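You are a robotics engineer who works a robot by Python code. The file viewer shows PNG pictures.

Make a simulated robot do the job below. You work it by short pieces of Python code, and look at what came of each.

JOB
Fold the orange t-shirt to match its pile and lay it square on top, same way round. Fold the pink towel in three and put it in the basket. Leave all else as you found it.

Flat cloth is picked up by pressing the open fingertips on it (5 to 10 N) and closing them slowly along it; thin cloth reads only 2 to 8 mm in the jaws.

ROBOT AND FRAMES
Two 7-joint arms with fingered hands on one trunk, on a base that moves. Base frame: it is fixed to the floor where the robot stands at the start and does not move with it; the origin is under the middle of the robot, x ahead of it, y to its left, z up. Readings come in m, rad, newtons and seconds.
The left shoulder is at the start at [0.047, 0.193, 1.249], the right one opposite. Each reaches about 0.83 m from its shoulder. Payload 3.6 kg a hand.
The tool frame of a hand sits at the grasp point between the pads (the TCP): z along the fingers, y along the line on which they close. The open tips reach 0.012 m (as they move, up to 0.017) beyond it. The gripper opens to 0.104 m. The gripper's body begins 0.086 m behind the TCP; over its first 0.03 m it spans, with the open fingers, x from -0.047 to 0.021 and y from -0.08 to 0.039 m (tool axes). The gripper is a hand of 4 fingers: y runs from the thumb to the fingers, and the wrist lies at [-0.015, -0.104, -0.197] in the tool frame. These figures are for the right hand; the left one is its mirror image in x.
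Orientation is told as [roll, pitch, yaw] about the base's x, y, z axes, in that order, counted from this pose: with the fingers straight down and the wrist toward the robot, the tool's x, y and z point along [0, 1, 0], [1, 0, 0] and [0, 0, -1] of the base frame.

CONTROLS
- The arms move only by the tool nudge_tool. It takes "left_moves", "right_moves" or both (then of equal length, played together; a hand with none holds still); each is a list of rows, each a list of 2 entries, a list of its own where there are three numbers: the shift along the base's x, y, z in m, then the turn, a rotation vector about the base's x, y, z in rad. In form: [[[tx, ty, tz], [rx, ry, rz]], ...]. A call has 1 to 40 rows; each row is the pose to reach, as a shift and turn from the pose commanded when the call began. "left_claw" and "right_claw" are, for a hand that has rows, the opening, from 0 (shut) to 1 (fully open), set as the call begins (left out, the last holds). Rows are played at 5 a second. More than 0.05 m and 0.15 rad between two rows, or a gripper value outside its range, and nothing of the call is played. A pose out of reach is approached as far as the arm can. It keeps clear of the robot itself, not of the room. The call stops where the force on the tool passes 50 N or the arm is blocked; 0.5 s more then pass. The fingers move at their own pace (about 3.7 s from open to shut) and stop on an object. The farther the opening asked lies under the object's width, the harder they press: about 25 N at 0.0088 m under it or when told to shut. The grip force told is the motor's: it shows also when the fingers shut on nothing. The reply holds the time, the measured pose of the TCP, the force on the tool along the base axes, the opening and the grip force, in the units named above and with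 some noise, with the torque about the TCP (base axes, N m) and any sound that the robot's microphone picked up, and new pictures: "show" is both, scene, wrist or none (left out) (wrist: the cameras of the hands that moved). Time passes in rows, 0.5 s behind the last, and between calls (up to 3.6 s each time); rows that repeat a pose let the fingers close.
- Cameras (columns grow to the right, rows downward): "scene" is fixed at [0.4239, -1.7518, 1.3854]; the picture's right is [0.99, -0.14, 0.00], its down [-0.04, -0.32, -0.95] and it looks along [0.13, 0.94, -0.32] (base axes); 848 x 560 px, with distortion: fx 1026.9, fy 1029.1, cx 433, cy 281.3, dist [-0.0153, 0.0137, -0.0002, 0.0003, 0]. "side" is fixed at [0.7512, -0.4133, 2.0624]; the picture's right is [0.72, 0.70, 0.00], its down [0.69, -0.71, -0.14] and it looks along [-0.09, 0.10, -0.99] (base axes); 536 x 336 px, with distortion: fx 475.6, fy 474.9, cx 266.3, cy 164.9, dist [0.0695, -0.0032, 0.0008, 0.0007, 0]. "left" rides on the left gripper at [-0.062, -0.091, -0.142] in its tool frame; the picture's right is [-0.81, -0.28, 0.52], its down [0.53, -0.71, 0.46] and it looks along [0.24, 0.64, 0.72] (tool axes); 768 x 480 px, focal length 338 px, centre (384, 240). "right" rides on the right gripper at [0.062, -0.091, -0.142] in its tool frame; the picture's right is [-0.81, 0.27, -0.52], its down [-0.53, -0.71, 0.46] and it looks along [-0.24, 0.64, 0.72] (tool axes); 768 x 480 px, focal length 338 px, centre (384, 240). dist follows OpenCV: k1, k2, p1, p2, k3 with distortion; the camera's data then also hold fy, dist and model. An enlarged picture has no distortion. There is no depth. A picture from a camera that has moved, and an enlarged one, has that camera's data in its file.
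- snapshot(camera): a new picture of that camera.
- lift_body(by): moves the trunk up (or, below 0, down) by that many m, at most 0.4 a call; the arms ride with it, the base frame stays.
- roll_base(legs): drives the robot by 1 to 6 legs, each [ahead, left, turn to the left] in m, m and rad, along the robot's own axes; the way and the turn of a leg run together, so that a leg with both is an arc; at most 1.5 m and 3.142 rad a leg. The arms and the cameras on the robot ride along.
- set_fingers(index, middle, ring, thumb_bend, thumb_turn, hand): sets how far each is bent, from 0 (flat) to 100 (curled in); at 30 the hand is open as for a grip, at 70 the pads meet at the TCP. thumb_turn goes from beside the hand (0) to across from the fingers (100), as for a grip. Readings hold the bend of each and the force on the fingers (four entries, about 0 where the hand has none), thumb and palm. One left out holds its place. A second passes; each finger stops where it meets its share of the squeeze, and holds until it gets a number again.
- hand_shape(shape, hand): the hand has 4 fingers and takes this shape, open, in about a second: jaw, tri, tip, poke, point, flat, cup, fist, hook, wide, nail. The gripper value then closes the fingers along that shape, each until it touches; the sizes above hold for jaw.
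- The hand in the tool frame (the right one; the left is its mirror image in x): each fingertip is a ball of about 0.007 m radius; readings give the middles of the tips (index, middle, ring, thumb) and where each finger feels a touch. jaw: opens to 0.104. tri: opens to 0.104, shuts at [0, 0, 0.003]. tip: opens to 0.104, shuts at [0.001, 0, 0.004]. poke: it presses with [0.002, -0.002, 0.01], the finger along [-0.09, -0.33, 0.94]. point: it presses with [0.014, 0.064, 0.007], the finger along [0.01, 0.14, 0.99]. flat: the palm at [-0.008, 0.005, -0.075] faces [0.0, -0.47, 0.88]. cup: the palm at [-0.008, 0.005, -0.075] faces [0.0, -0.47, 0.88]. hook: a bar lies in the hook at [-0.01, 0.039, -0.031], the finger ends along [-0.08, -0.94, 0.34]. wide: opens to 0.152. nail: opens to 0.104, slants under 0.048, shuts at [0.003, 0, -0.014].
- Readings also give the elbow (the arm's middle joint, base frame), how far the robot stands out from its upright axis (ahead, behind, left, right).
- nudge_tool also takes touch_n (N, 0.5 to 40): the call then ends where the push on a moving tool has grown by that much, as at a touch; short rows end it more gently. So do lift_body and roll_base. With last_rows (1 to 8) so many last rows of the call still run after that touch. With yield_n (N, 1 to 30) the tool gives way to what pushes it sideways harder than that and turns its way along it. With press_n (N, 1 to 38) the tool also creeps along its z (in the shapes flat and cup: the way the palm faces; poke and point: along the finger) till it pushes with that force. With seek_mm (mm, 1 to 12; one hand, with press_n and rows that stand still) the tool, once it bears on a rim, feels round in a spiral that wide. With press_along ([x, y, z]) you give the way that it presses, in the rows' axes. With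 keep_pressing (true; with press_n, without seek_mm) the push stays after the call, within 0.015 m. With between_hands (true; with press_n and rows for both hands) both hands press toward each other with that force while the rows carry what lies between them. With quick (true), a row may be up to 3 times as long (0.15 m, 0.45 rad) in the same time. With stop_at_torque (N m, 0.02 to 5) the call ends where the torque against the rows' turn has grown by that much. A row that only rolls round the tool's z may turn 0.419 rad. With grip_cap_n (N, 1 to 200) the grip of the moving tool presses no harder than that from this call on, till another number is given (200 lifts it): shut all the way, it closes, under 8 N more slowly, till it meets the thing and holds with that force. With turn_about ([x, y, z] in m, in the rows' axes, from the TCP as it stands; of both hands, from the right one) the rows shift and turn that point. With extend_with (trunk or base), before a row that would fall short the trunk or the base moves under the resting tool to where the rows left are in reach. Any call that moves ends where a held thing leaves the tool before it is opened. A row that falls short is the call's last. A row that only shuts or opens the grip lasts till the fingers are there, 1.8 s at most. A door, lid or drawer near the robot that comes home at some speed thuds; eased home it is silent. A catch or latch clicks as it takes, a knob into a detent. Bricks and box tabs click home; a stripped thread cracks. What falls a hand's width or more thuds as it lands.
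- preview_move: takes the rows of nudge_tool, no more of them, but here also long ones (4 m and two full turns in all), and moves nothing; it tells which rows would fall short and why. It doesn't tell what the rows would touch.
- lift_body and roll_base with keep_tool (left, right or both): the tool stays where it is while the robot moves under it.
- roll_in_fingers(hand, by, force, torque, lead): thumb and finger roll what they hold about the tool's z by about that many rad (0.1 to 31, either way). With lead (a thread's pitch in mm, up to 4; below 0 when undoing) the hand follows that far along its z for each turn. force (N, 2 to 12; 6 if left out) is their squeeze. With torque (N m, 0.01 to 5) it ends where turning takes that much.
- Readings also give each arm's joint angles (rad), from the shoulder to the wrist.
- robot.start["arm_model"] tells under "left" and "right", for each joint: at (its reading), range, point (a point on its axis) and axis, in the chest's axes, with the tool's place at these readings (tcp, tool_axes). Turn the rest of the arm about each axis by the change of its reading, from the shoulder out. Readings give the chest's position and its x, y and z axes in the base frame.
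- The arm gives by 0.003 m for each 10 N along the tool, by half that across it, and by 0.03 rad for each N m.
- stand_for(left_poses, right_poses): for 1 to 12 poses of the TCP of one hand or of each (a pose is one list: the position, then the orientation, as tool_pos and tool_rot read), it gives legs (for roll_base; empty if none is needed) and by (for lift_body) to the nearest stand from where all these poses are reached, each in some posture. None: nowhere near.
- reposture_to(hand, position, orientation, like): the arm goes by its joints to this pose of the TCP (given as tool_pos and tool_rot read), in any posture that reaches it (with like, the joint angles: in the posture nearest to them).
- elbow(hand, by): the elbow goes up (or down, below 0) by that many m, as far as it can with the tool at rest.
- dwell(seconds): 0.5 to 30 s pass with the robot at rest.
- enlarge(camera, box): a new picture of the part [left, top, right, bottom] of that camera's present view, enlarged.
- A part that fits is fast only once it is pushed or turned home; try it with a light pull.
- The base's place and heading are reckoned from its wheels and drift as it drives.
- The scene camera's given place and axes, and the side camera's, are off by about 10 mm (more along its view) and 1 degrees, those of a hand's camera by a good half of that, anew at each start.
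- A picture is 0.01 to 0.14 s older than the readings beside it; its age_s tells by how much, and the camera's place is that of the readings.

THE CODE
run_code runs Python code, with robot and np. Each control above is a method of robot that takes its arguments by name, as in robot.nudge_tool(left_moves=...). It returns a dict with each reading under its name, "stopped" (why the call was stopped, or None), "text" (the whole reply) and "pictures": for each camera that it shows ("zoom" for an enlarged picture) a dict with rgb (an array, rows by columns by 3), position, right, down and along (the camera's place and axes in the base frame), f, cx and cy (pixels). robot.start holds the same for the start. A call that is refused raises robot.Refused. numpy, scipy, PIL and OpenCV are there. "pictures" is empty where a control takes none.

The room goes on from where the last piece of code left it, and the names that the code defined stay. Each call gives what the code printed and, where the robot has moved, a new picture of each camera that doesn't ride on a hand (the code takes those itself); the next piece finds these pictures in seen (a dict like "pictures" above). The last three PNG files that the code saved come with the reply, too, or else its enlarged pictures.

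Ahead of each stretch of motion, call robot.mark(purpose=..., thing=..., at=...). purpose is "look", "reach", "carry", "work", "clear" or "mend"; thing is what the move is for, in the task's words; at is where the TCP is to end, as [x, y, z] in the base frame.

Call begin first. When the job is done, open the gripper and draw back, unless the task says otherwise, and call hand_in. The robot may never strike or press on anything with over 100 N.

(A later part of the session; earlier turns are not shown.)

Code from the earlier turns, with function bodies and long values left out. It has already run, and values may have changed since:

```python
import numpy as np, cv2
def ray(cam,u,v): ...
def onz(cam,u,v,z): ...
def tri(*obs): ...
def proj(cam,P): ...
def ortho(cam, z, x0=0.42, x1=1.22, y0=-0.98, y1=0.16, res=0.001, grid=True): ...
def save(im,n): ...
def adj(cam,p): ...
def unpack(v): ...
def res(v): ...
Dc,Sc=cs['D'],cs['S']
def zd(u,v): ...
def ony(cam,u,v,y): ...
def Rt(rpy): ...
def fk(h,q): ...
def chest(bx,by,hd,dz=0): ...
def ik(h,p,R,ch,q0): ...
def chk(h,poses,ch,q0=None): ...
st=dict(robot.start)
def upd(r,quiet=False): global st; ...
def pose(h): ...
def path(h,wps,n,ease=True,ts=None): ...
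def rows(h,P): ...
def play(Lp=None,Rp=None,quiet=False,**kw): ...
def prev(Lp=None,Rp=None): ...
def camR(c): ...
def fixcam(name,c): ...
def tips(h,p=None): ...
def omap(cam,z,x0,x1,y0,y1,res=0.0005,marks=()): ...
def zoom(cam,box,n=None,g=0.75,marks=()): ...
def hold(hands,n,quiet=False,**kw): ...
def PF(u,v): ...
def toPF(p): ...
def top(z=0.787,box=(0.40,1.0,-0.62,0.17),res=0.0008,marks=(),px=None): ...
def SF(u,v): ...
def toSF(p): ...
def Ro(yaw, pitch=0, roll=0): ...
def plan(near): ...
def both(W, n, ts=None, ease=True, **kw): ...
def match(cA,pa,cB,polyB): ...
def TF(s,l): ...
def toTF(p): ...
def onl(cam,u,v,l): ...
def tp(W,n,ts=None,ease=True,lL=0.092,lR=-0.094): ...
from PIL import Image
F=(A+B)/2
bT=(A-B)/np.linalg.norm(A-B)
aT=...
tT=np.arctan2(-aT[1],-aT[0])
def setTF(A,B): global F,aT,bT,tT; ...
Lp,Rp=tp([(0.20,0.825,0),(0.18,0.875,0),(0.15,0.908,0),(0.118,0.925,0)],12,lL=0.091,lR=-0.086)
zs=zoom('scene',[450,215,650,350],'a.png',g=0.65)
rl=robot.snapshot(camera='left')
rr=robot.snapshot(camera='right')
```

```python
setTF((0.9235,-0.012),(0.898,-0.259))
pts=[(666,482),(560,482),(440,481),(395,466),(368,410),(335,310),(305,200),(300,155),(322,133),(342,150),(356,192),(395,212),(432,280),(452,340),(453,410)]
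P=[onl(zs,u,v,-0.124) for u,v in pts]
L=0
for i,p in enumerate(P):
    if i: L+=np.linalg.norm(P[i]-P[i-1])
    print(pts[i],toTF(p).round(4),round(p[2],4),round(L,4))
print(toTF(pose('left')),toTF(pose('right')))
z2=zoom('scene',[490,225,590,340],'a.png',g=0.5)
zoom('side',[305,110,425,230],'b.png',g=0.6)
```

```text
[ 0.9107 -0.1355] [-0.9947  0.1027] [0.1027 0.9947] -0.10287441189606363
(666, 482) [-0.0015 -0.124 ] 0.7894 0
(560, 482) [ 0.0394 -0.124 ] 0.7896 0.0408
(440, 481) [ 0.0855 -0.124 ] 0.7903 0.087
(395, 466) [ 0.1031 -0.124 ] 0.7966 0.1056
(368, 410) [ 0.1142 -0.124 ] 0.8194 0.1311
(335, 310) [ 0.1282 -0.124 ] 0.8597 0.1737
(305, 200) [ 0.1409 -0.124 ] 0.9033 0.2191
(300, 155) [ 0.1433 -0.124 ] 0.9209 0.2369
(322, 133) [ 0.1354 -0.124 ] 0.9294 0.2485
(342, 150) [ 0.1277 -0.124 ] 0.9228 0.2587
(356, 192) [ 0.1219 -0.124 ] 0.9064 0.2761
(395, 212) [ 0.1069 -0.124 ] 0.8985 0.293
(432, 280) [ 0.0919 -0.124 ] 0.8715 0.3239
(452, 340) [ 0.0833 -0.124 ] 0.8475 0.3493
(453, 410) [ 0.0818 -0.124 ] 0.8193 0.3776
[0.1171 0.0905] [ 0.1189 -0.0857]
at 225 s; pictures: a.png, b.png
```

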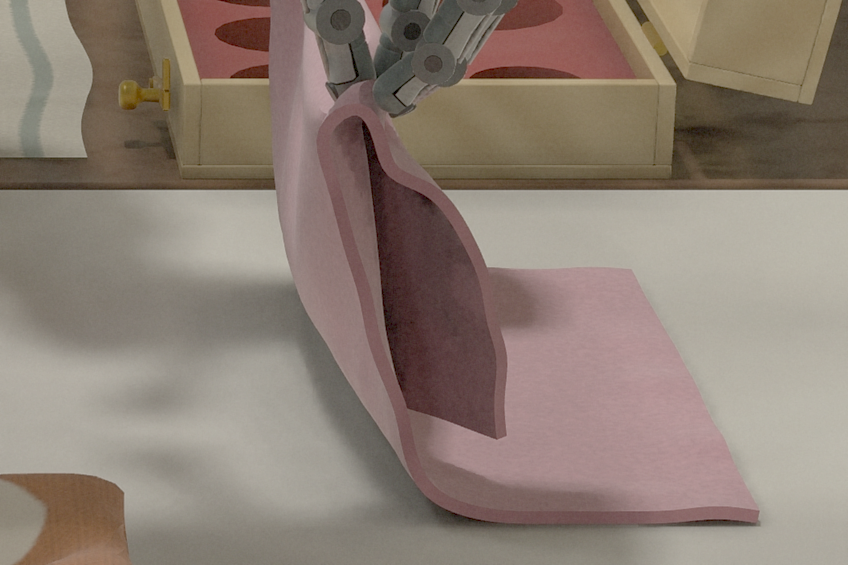

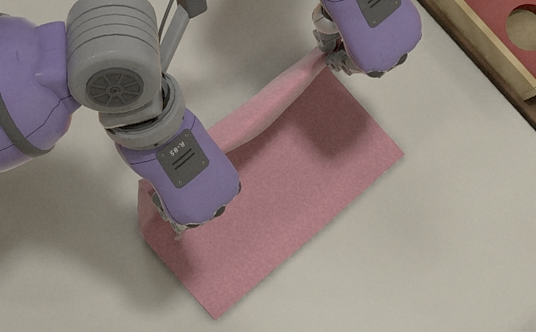

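```python
W=[(0.135,0.916,0),(0.146,0.900,0),(0.112,0.905,0.04),(0.068,0.897,0.12),(0.028,0.869,0.22),(0.004,0.838,0.28),(-0.004,0.815,0.3)]
Lp,Rp=tp(W,22,lL=0.091,lR=-0.087)
print(prev(Lp,Rp))
Lp,Rp=tp(W[:4],12,lL=0.091,lR=-0.087,ts=[0,0.022,0.045,0.08,0.12])
play(Lp,Rp)
zs=zoom('scene',[480,225,660,345],'a.png',g=0.55)
zoom('side',[305,110,425,230],'b.png',g=0.6)
```

```text
every row is in reach
left fingertips at the last pose, as now bent (base frame): [[0.925, -0.051, 0.81], [0.926, -0.035, 0.81], [0.927, -0.019, 0.815], [0.913, -0.044, 0.814]]
right fingertips at the last pose, as now bent (base frame): [[0.908, -0.216, 0.81], [0.906, -0.234, 0.809], [0.902, -0.25, 0.814], [0.894, -0.221, 0.814]]
None
t 228.3 stopped None
  left [0.8528, -0.0388, 0.8965] [-0.002, 0.126, -0.103] F [0.0, -0.5, -0.2] w 0.0 gf 12.3 ff [0.0, 0.0, 0.1, 0.0, 0.0, 0.0]
  right [0.834, -0.2155, 0.8966] [0.002, 0.122, -0.105] F [-0.3, 1.1, 0.0] w 0.0 gf 12.6 ff [0.1, 0.0, 0.0, 0.1, 0.1, 0.1]
   ["left joints allow a turn about the tool's z of: [2.269, -2.269]", "right joints allow a turn about the tool's z of: [1.92, -2.269]"]
at 229 s; pictures: scene, side, a.png, b.png
```

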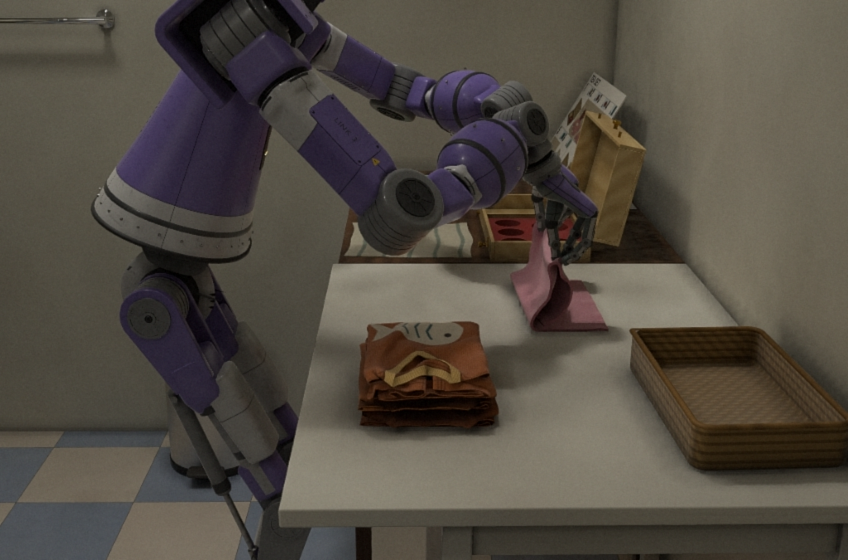

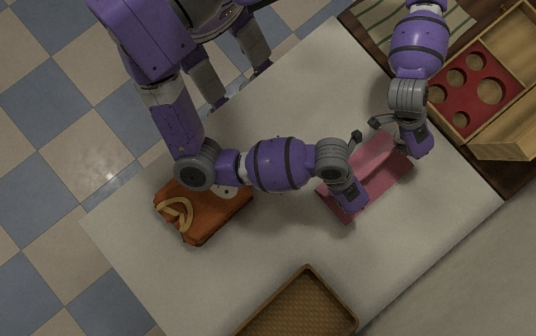

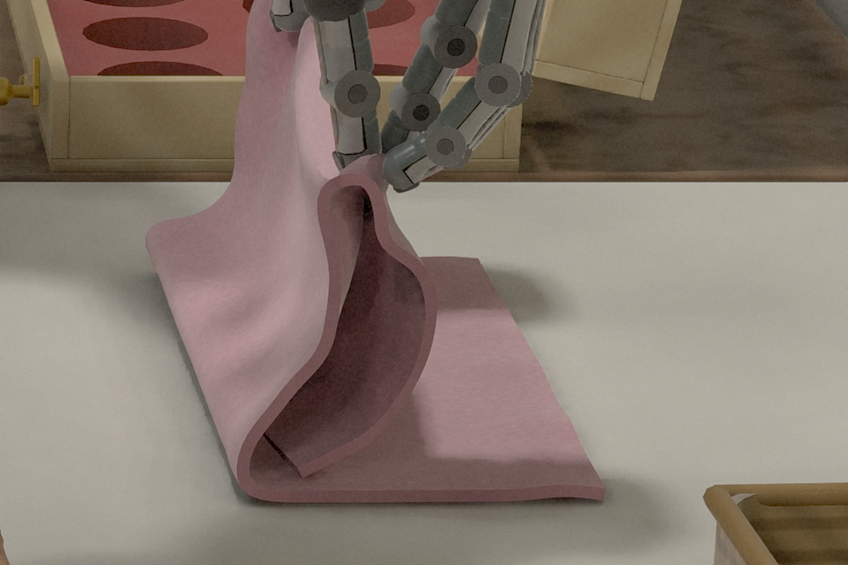

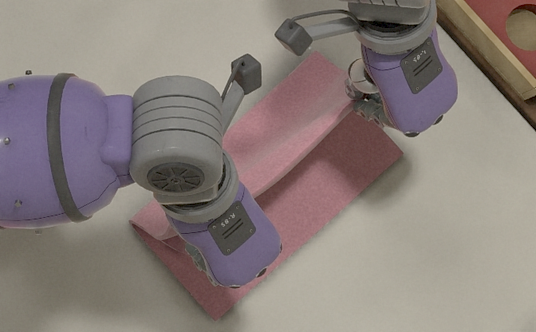

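```python
for uv in [(603,493),(243,470),(303,472),(350,180)]:
    p=onl(zs,*uv,-0.124); print(uv,toTF(p).round(4),round(p[2],4))
Lp,Rp=tp([(0.030,0.871,0.22),(0.005,0.840,0.28),(-0.003,0.816,0.3)],10,lL=0.091,lR=-0.087)
play(Lp,Rp)
zs=zoom('scene',[500,250,640,345],'a.png',g=0.55)
zoom('side',[305,110,425,230],'b.png',g=0.6)
rl=robot.snapshot(camera='left'); rr=robot.snapshot(camera='right')
Image.fromarray(np.vstack([rl['pictures']['left']['rgb'],rr['pictures']['right']['rgb']])).save('c.png')
```

```text
(603, 493) [-0.002 -0.124] 0.7899
(243, 470) [ 0.1217 -0.124 ] 0.7991
(303, 472) [ 0.1011 -0.124 ] 0.7982
(350, 180) [ 0.0894 -0.124 ] 0.9024
t 231.0 stopped None
  left [0.923, -0.0448, 0.8165] [-0.004, 0.3, -0.101] F [-0.1, -0.5, 0.1] w 0.0 gf 11.6 ff [0.0, 0.0, 0.0, 0.1, 0.0, 0.1]
  right [0.9049, -0.2218, 0.8165] [0.002, 0.302, -0.099] F [0.5, 1.3, 0.1] w 0.0 gf 12.0 ff [0.1, 0.1, 0.1, 0.1, 0.1, 0.0]
   ["left joints allow a turn about the tool's z of: [0.873, -1.047]", "right joints allow a turn about the tool's z of: [0.698, -0.873]"]
at 231 s; pictures: scene, side, a.png, b.png, c.png
```

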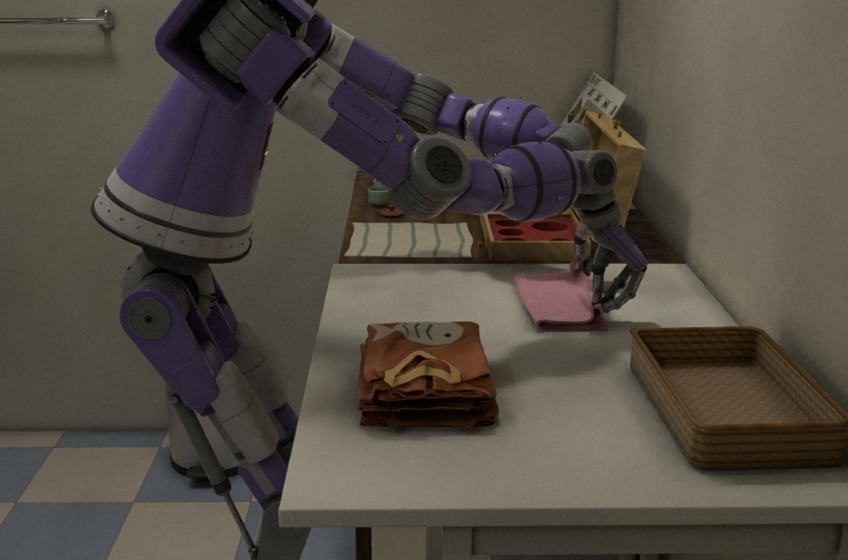

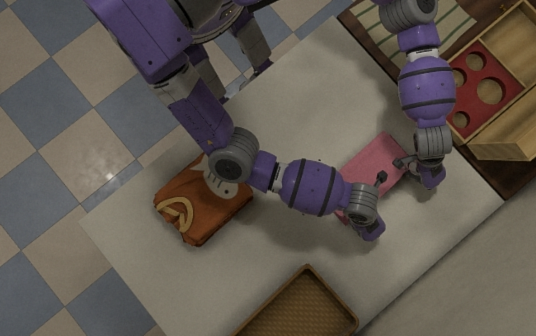

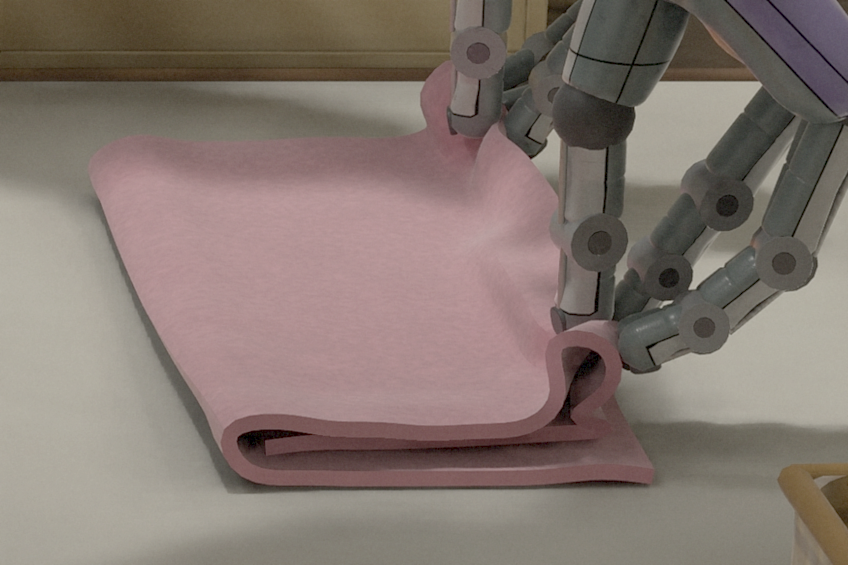

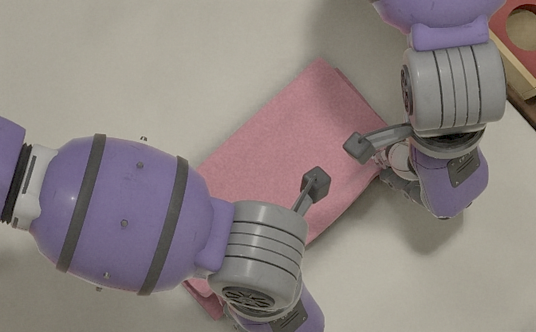

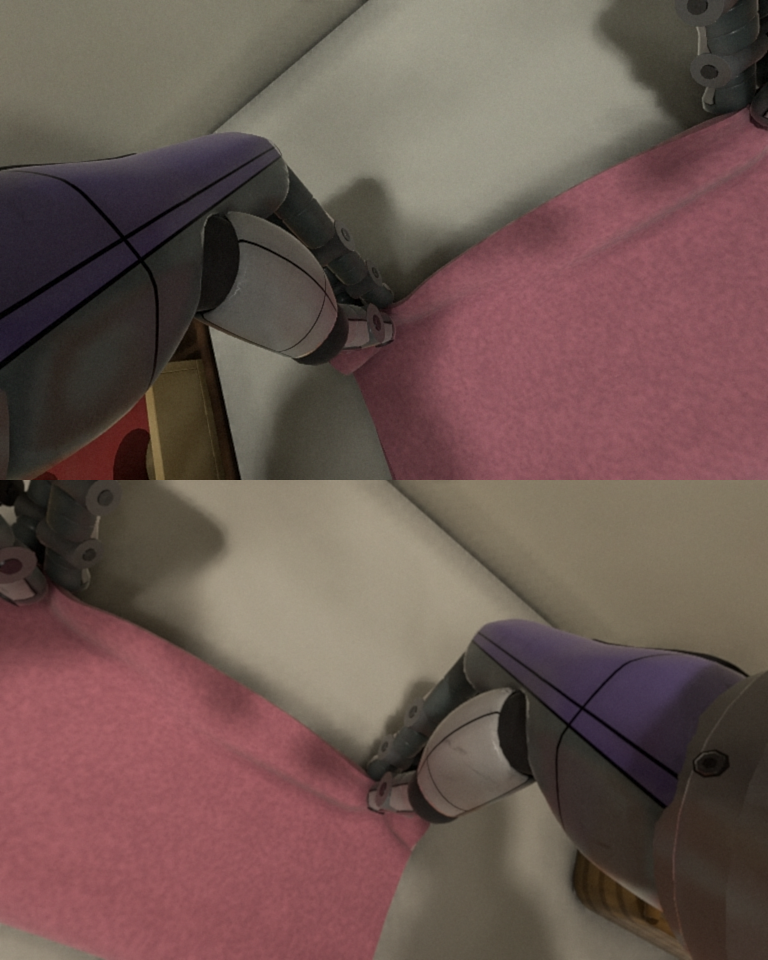

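```python
for uv in [(653,475),(232,450),(267,447),(585,338)]:
    p=onl(zs,*uv,-0.124); print(uv,toTF(p).round(4),round(p[2],4))
robot.mark(purpose='clear',thing='pink towel',at=[*TF(0.04,0.0),0.86])
Lp,Rp=tp([(-0.016,0.816,0.26),(-0.030,0.818,0.2),(-0.026,0.845,0.12),(0.005,0.866,0.05),(0.045,0.862,0.0)],16,lL=0.090,lR=-0.088,ts=[0,4,8,11,13.5,16],ease=False)
play(Lp,Rp,left_claw=0.42,right_claw=0.42)
zs=zoom('scene',[500,250,640,345],'a.png',g=0.55)
save(top(0.80,box=(0.6,1.1,-0.38,0.12),res=0.0006),'b.png')
rl=robot.snapshot(camera='left'); rr=robot.snapshot(camera='right')
Image.fromarray(np.vstack([rl['pictures']['left']['rgb'],rr['pictures']['right']['rgb']])).save('c.png')
```

```text
(653, 475) [-0.0026 -0.124 ] 0.7898
(232, 450) [ 0.1116 -0.124 ] 0.7977
(267, 447) [ 0.1022 -0.124 ] 0.7985
(585, 338) [ 0.018 -0.124] 0.8292
t 234.7 stopped None
  left [0.8748, -0.0411, 0.8623] [0.002, -0.004, -0.1] F [-0.2, -0.6, 0.1] w 0.043 gf 0.0 ff [0.0, 0.0, 0.0, 0.0, 0.0, 0.0]
  right [0.8567, -0.2189, 0.8621] [-0.003, -0.005, -0.105] F [-0.1, 0.1, -0.3] w 0.0421 gf 0.0 ff [0.1, 0.0, 0.0, 0.0, 0.0, 0.1]
   ["left joints allow a turn about the tool's z of: [2.094, -2.269]", "right joints allow a turn about the tool's z of: [1.222, -2.094]"]
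at 235 s; pictures: scene, side, a.png, b.png, c.png
```

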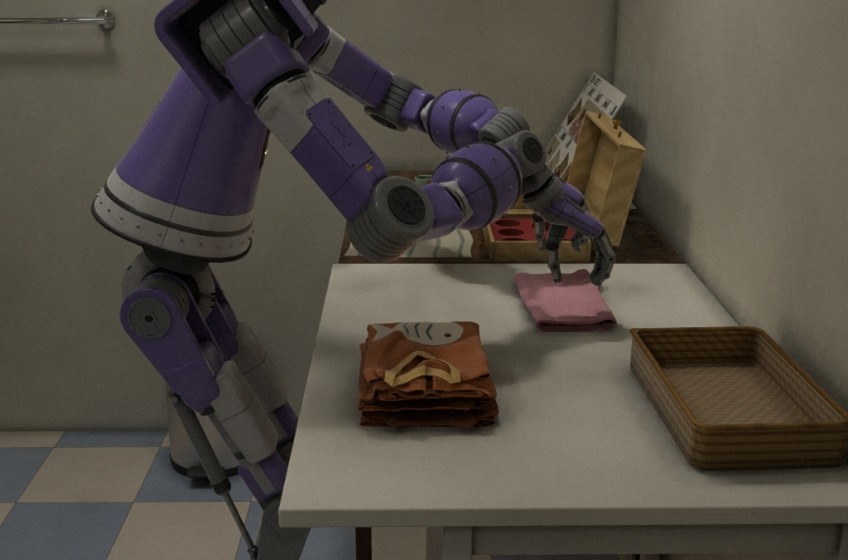

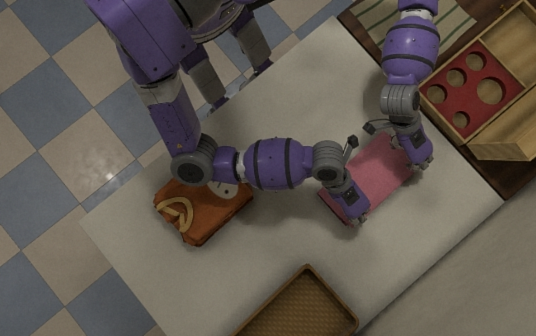

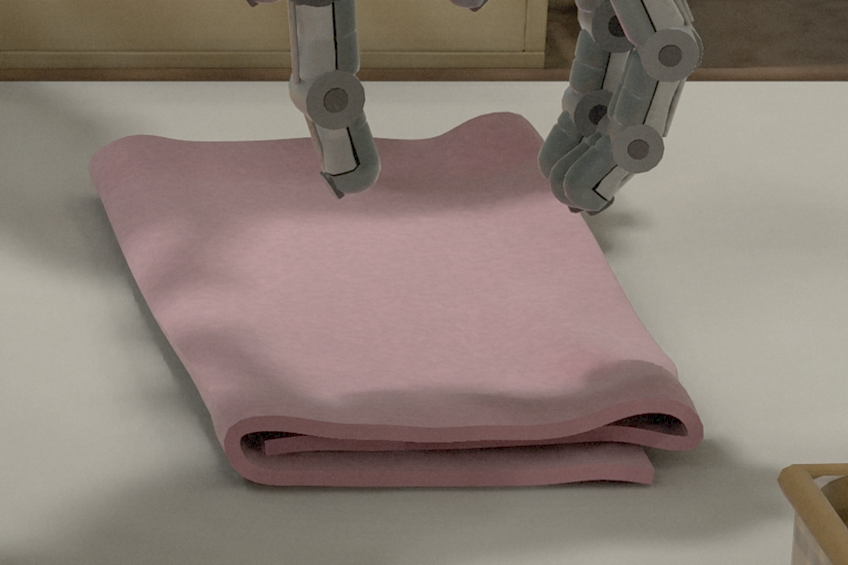

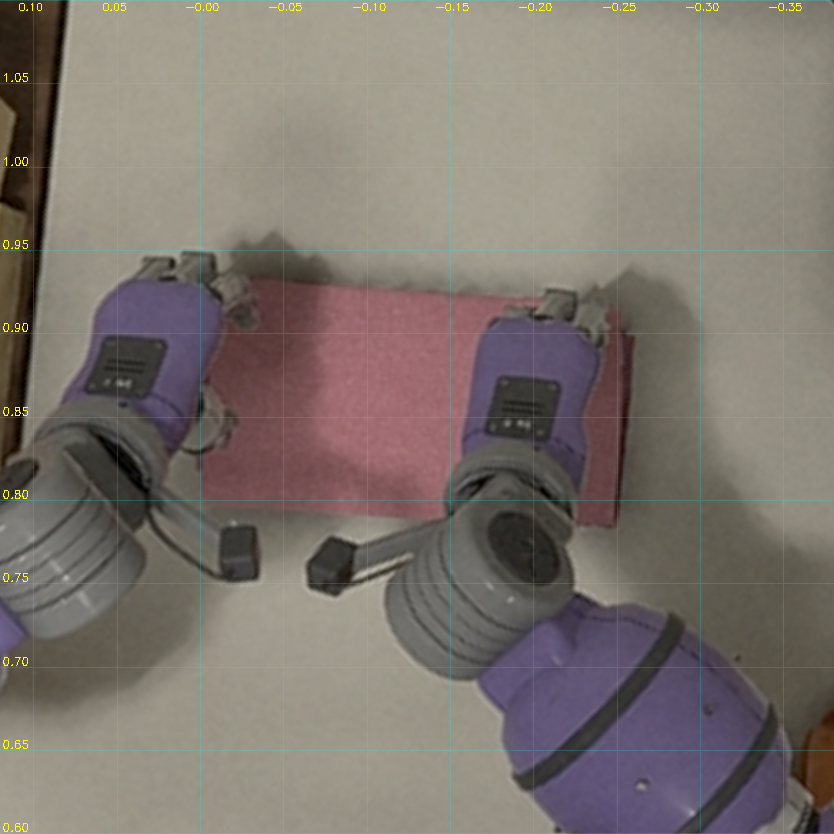

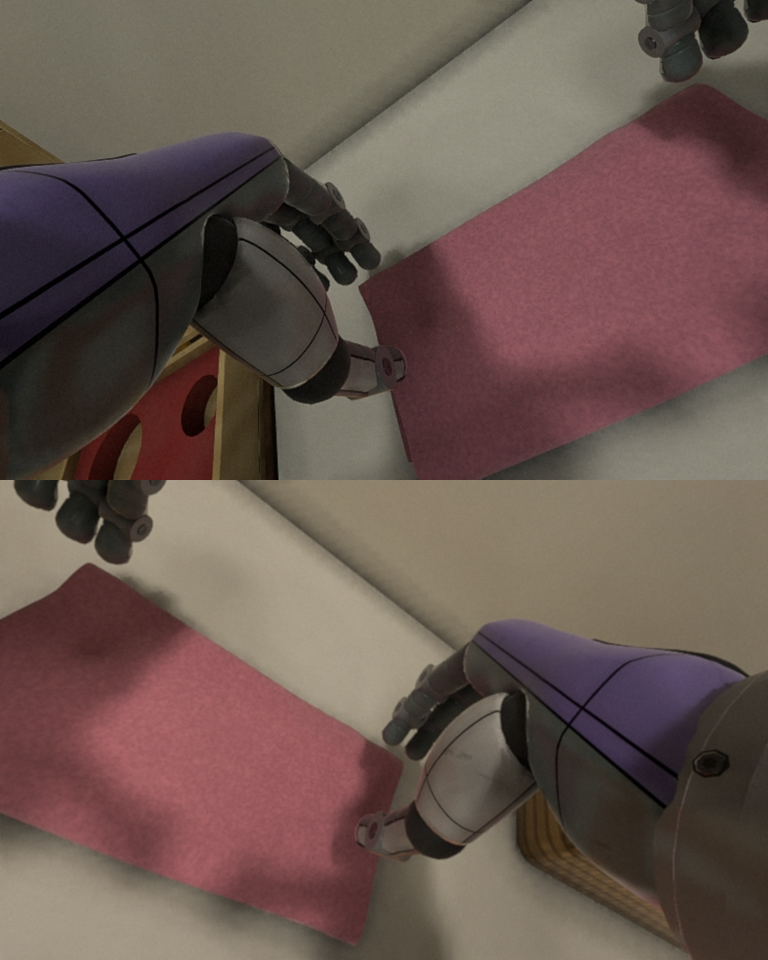

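```python
zb=zoom('scene',[620,310,848,480],'a.png',g=0.55)
save(top(0.846,box=(0.8,1.15,-0.8,-0.33),res=0.0006),'b.png')
zd=zoom('side',[215,245,385,336],'c.png',g=0.55)
print(st.keys())
print({k:st[k] for k in st if k.startswith(('base','robot','chest','stands','trunk')) })
```

```text
dict_keys(['stopped', 'text', 't', 'left_tool_pos', 'left_tool_rot', 'left_contact_force', 'left_torque', 'left_grip_width', 'left_finger_force', 'left_shape', 'left_bend', 'left_finger forces', 'left_fingertips', 'left_joint angles', 'left_elbow', 'right_tool_pos', 'right_tool_rot', 'right_contact_force', 'right_torque', 'right_grip_width', 'right_finger_force', 'right_shape', 'right_bend', 'right_finger forces', 'right_fingertips', 'right_joint angles', 'right_elbow', 'trunk travel left (down, up)', 'robot x, y, heading', 'stands out', 'chest position', 'chest axes', 'pictures', 'arm_model', "left joints allow a turn about the tool's z of", "right joints allow a turn about the tool's z of", 'left_mean force', 'right_mean force', 'stopped in row 4 (left hand)', 'stopped in row 3 (right hand)'])
{'trunk travel left (down, up)': [-0.475, 0.061], 'robot x, y, heading': [0.3216, -0.1166, -0.098], 'stands out': [0.61, 0.26, 0.44, 0.34], 'chest position': [0.3497, -0.121, 1.2565], 'chest axes': [[0.9377, -0.0904, -0.3355], [0.0959, 0.9954, 0.0], [0.3339, -0.0322, 0.942]]}
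at 235 s; pictures: a.png, b.png, c.png
```

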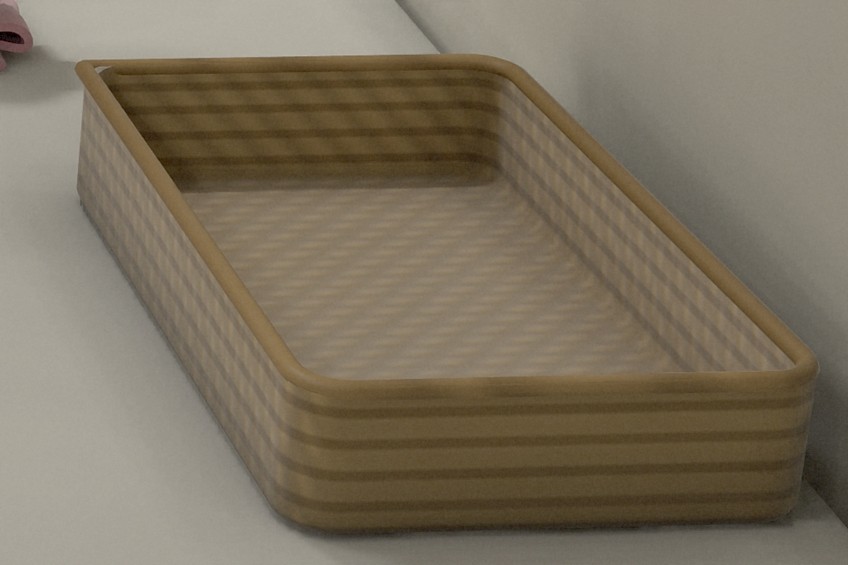

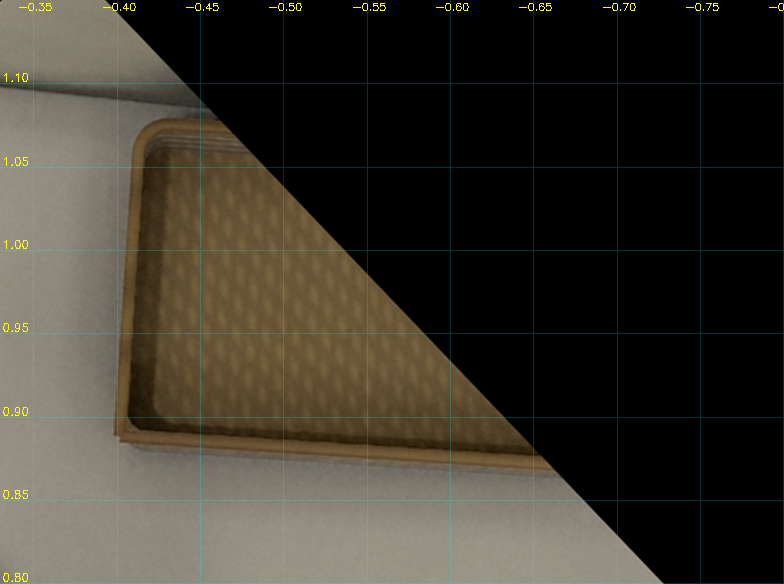

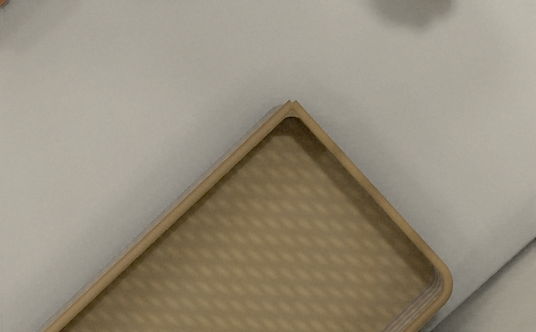

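```python
print(tri((zb,500,184),(zd,430,280)), onz(zb,500,184,0.79), onz(zb,400,380,0.846),onz(zb,760,374,0.846))
setTF((0.797,0.0),(0.783,-0.248))
robot.mark(purpose='reach',thing='pink towel',at=[*TF(-0.033,0.0),0.80])
Lp,Rp=tp([(-0.040,0.84,0.0),(-0.033,0.815,0.0),(-0.033,0.801,0.0)],8,lL=0.087,lR=-0.087)
play(Lp,Rp,quiet=True)
hold(['left','right'],4,press_n=6.5)
zs=zoom('scene',[500,250,640,345],'a.png',g=0.55)
hold(['left','right'],8,press_n=6.5,left_claw=0,right_claw=0,grip_cap_n=14)
zs=zoom('scene',[500,250,640,345],'b.png',g=0.55)
rl=robot.snapshot(camera='left'); rr=robot.snapshot(camera='right')
Image.fromarray(np.vstack([rl['pictures']['left']['rgb'],rr['pictures']['right']['rgb']])).save('c.png')
```

```text
(array([ 1.0749, -0.4275,  0.7903]), [0.0015, 0.0015]) [ 1.0771 -0.4265  0.79  ] [ 0.9055 -0.7143  0.846 ] [ 1.0345 -0.7252  0.846 ]
[ 0.79  -0.124] [-0.9984  0.0564] [0.0564 0.9984] -0.05639176092595933
t 238.0 stopped None
  left [0.8285, -0.0396, 0.8002] [-0.002, -0.007, -0.056] F [-0.5, 0.6, 6.1] w 0.0426 gf 0.1 ff [0.0, 0.0, 0.0, 0.0, 0.0, 0.1]
  right [0.8185, -0.2125, 0.7998] [0.003, -0.009, -0.058] F [0.8, -0.1, 5.0] w 0.0435 gf 0.0 ff [0.0, 0.1, 0.0, 0.0, 0.1, 0.0]
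   ["left joints allow a turn about the tool's z of: [0.873, -2.443]", "right joints allow a turn about the tool's z of: [1.222, -2.269]"]
t 241.8 stopped None
  left [0.8283, -0.0401, 0.8005] [-0.003, -0.002, -0.056] F [-1.2, -1.2, 6.6] w 0.0062 gf 13.8 ff [0.1, 0.0, 0.1, 0.1, 0.0, 0.1]
  right [0.8191, -0.2114, 0.8004] [0.005, -0.007, -0.056] F [1.5, 1.7, 6.2] w 0.0078 gf 14.2 ff [0.0, 0.0, 0.0, 0.0, 0.0, 0.0]
   ["left joints allow a turn about the tool's z of: [0.873, -2.443]", "right joints allow a turn about the tool's z of: [1.222, -2.269]"]
at 242 s; pictures: scene, side, a.png, b.png, c.png
```

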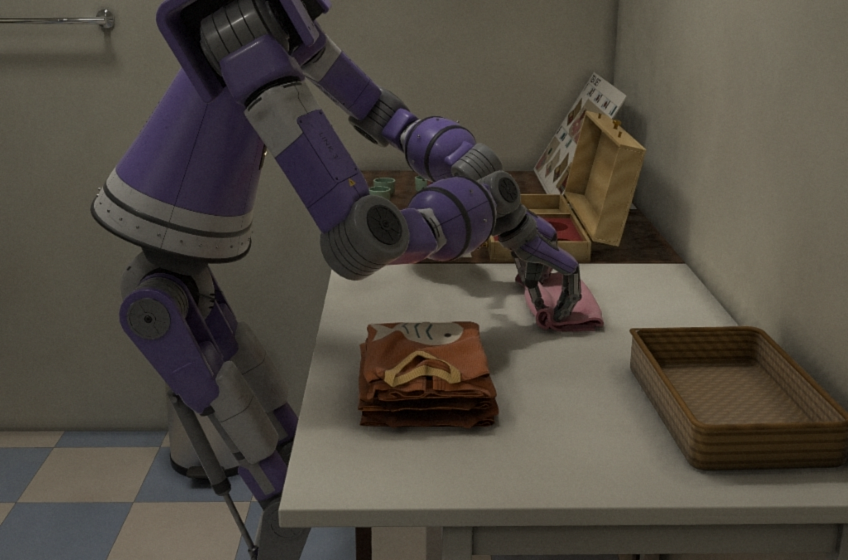

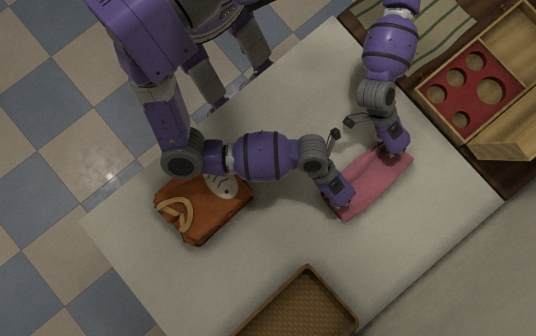

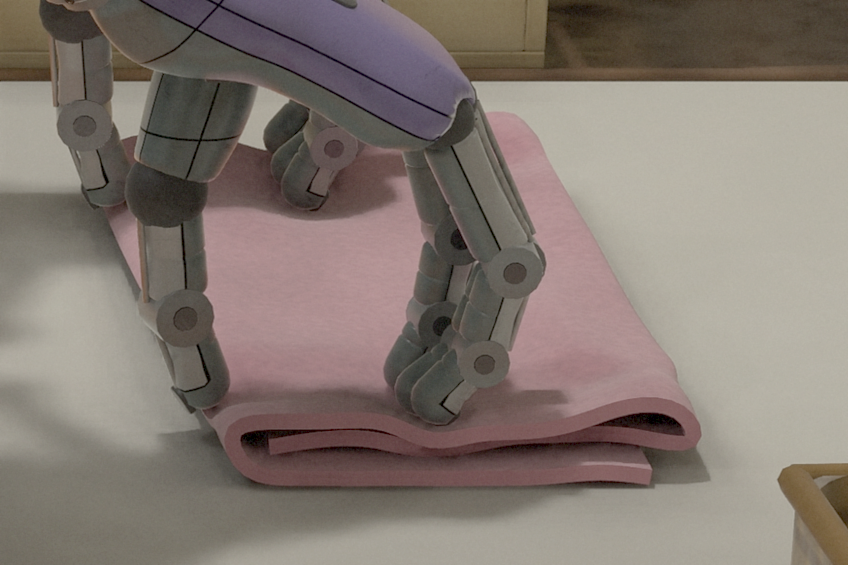

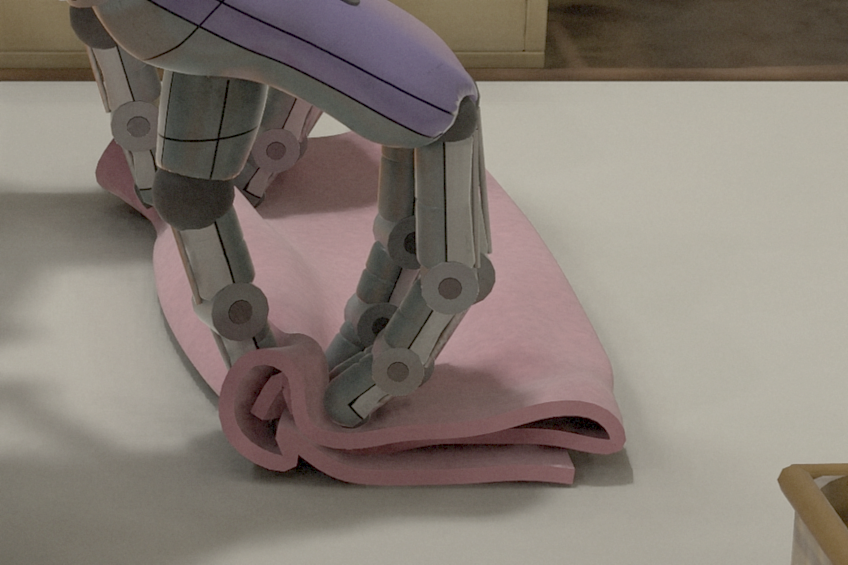

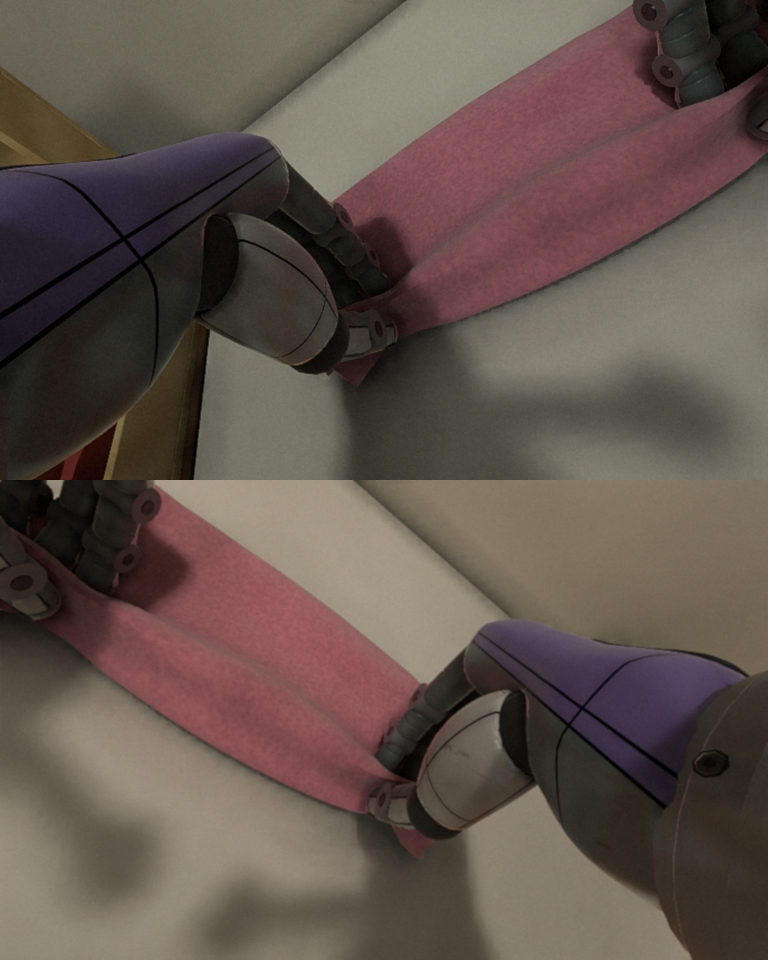

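```python
print(onz(Sc,280,511,0.787))
robot.mark(purpose='carry',thing='pink towel',at=[0.93,-0.563,0.815])
Lp,Rp=tp([(-0.040,0.83,-0.03),(-0.075,0.885,-0.14),(-0.115,0.94,-0.25),(-0.135,0.995,-0.3)],13,lL=0.0865,lR=-0.0855)
play(Lp,Rp)
zs=zoom('scene',[490,170,690,340],'a.png',g=0.55)
rl=robot.snapshot(camera='left'); rr=robot.snapshot(camera='right')
Image.fromarray(np.vstack([rl['pictures']['left']['rgb'],rr['pictures']['right']['rgb']])).save('c.png')
print(st['left_elbow'],st['right_elbow'])
```

```text
[ 0.383 -0.745  0.787]
t 244.9 stopped None
  left [0.9295, -0.0441, 0.9917] [-0.002, -0.295, -0.056] F [0.1, -1.2, -0.5] w 0.0062 gf 14.1 ff [0.0, 0.1, 0.1, 0.1, 0.0, 0.1]
  right [0.9186, -0.2182, 0.9906] [-0.002, -0.291, -0.052] F [0.1, 1.0, -0.7] w 0.0071 gf 14.5 ff [0.0, 0.0, 0.0, 0.1, 0.0, 0.0]
   ["left joints allow a turn about the tool's z of: [3.491, -2.269]", "right joints allow a turn about the tool's z of: [1.047, -2.443]"]
[0.622, 0.224, 1.111] [0.569, -0.416, 1.048]
at 246 s; pictures: scene, side, a.png, c.png
```

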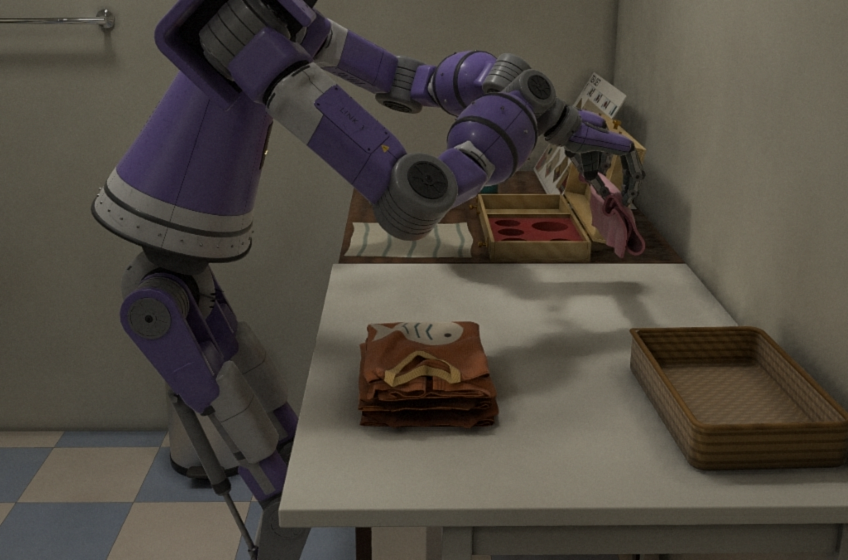

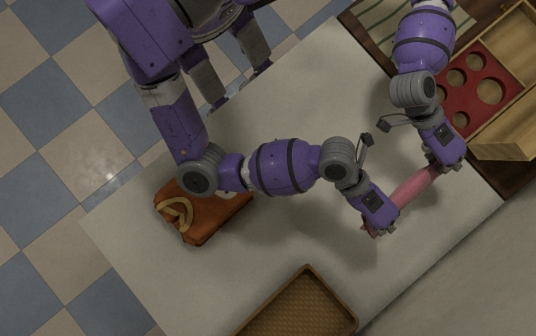

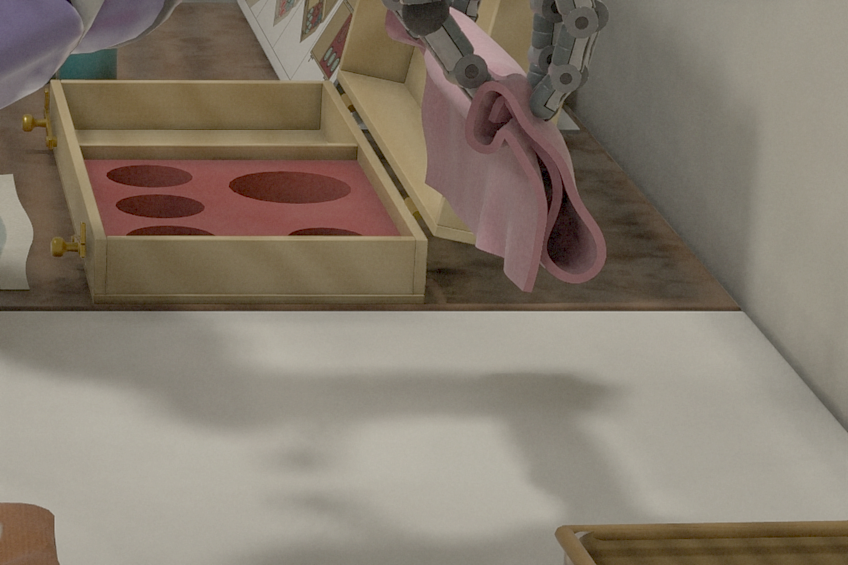

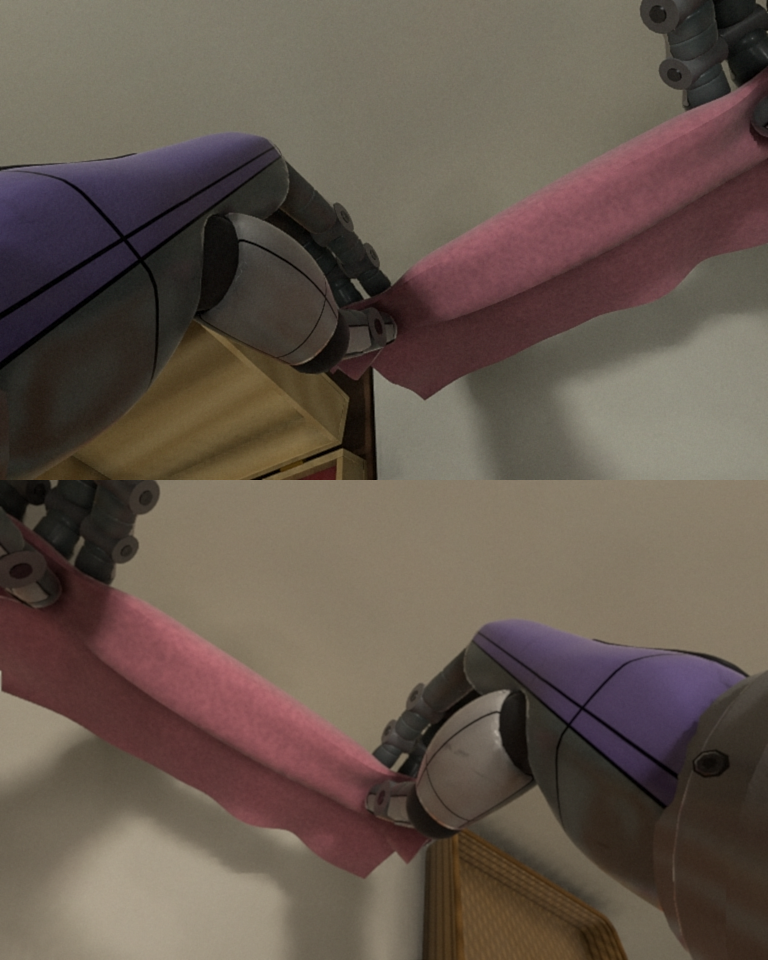

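```python
for uv in [(527,290),(585,278),(490,90),(480,148)]:
    p=onl(zs,*uv,-0.124); print(uv,toTF(p).round(4),round(p[2],4))
r=upd(robot.roll_base(legs=[[0.0,-0.40,0.0]]))
print(st['robot x, y, heading'],st['left_elbow'],st['right_elbow'])
mk=np.vstack([tips('left'),tips('right')])
zs=zoom('scene',[560,180,848,480],'a.png',g=0.55,marks=mk)
zd=zoom('side',[180,200,400,336],'b.png',g=0.55,marks=mk)
rl=robot.snapshot(camera='left'); rr=robot.snapshot(camera='right')
Image.fromarray(np.vstack([rl['pictures']['left']['rgb'],rr['pictures']['right']['rgb']])).save('c.png')
```

```text
(527, 290) [-0.1321 -0.124 ] 0.9101
(585, 278) [-0.1597 -0.124 ] 0.9155
(490, 90) [-0.1086 -0.124 ] 1.0076
(480, 148) [-0.1055 -0.124 ] 0.9799
t 249.6 stopped None
  left [0.8923, -0.435, 0.9919] [0.0, -0.295, -0.059] F [-0.1, -0.9, -0.6] w 0.0062 gf 13.8 ff [0.1, 0.0, 0.1, 0.0, 0.1, 0.1]
  right [0.8811, -0.6088, 0.9905] [-0.002, -0.291, -0.056] F [-0.1, 0.9, -0.7] w 0.0071 gf 14.3 ff [0.0, 0.1, 0.0, 0.0, 0.0, 0.0]
[0.2876, -0.509, -0.094] [0.586, -0.166, 1.111] [0.53, -0.805, 1.048]
at 250 s; pictures: scene, side, a.png, b.png, c.png
```

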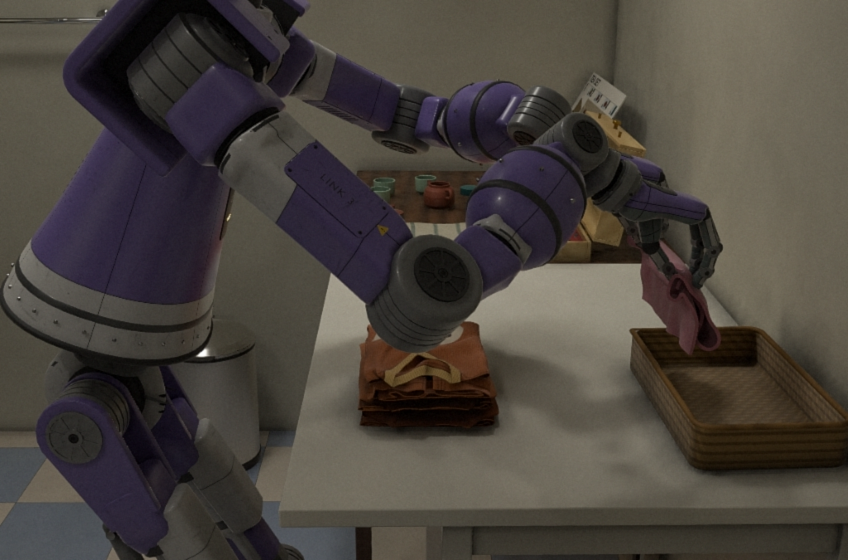

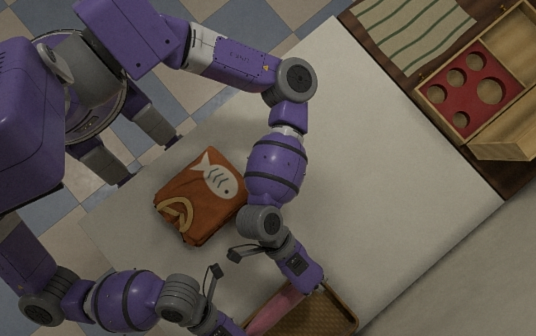

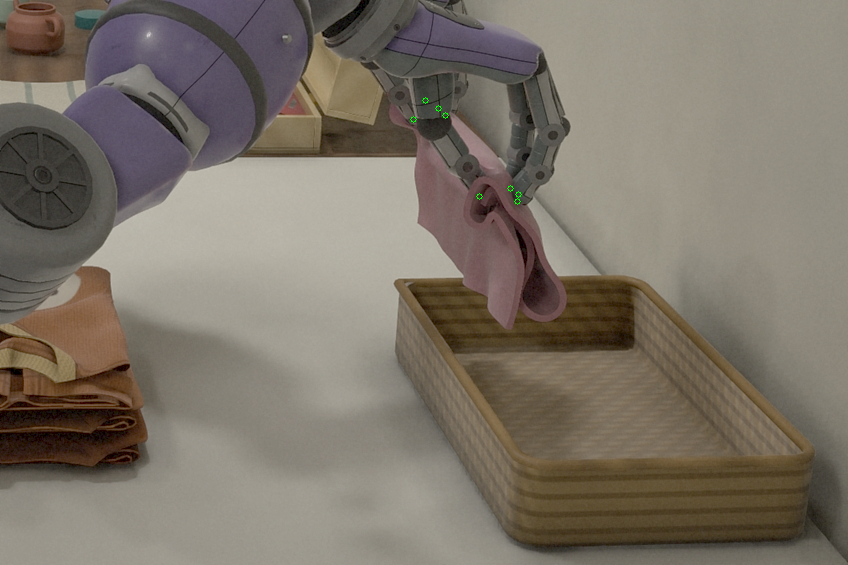

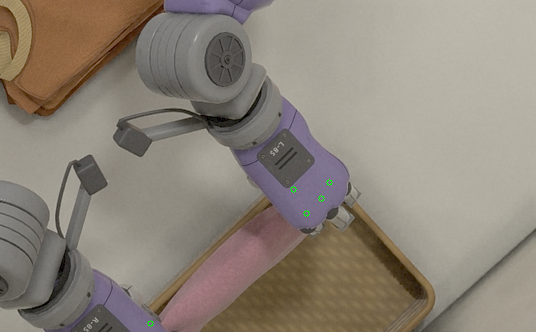

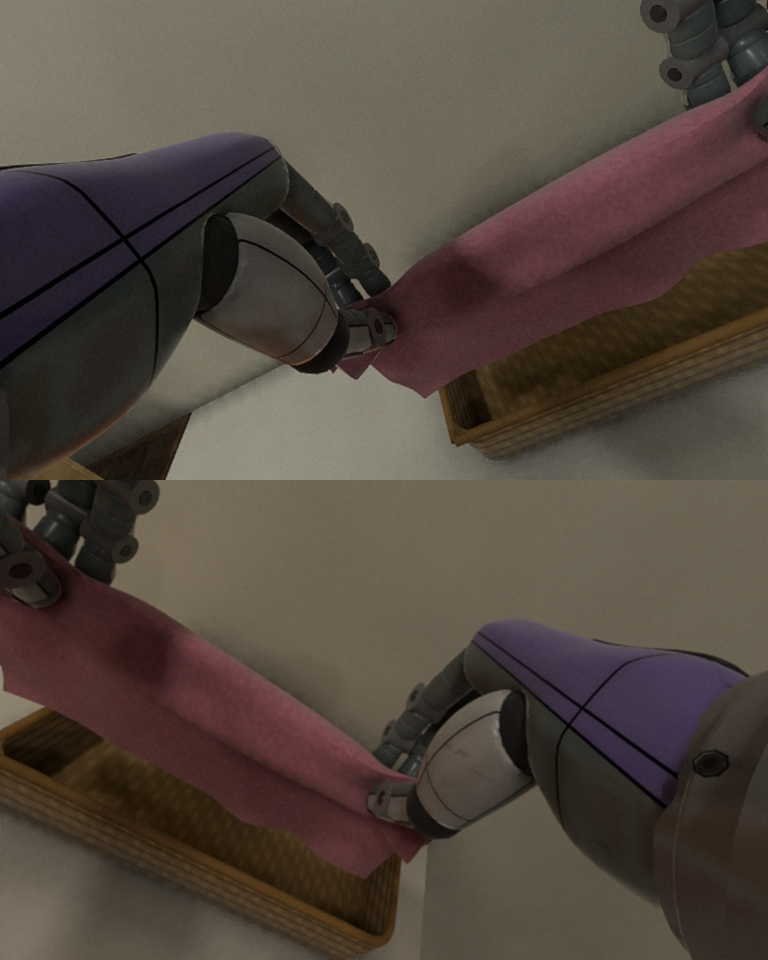

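```python
cl=fixcam('left',rl['pictures']['left']); cr=fixcam('right',rr['pictures']['right'])
for zz in (0.842,0.846):
    print(zz,'L corner',onz(cl,455,443,zz),'L near rim',onz(cl,600,385,zz),onz(cl,760,317,zz))
    print('R near rim',onz(cr,10,765-480,zz),onz(cr,200,866-480,zz),onz(cr,350,940-480,zz),'R end',onz(cr,391,915-480,zz),onz(cr,397,865-480,zz),'L end',onz(cr,20,727-480,zz))
im=omap(cr,0.844,0.8,1.1,-0.8,-0.35,0.0006,()); save(im,'a.png')
im=omap(cl,0.844,0.8,1.1,-0.8,-0.35,0.0006,()); save(im,'b.png')
```

```text
0.842 L corner [ 0.8886 -0.4012  0.842 ] L near rim [ 0.88   -0.5103  0.842 ] [ 0.8744 -0.6065  0.842 ]
R near rim [ 0.8915 -0.4194  0.842 ] [ 0.8763 -0.5503  0.842 ] [ 0.8652 -0.6774  0.842 ] R end [ 0.896  -0.7151  0.842 ] [ 0.9457 -0.7193  0.842 ] L end [ 0.9179 -0.4029  0.842 ]
0.846 L corner [ 0.8867 -0.4026  0.846 ] L near rim [ 0.8782 -0.51    0.846 ] [ 0.8728 -0.6047  0.846 ]
R near rim [ 0.8894 -0.4211  0.846 ] [ 0.8744 -0.5501  0.846 ] [ 0.8635 -0.6752  0.846 ] R end [ 0.8938 -0.7124  0.846 ] [ 0.9427 -0.7165  0.846 ] L end [ 0.9153 -0.4049  0.846 ]
at 250 s; pictures: a.png, b.png
```

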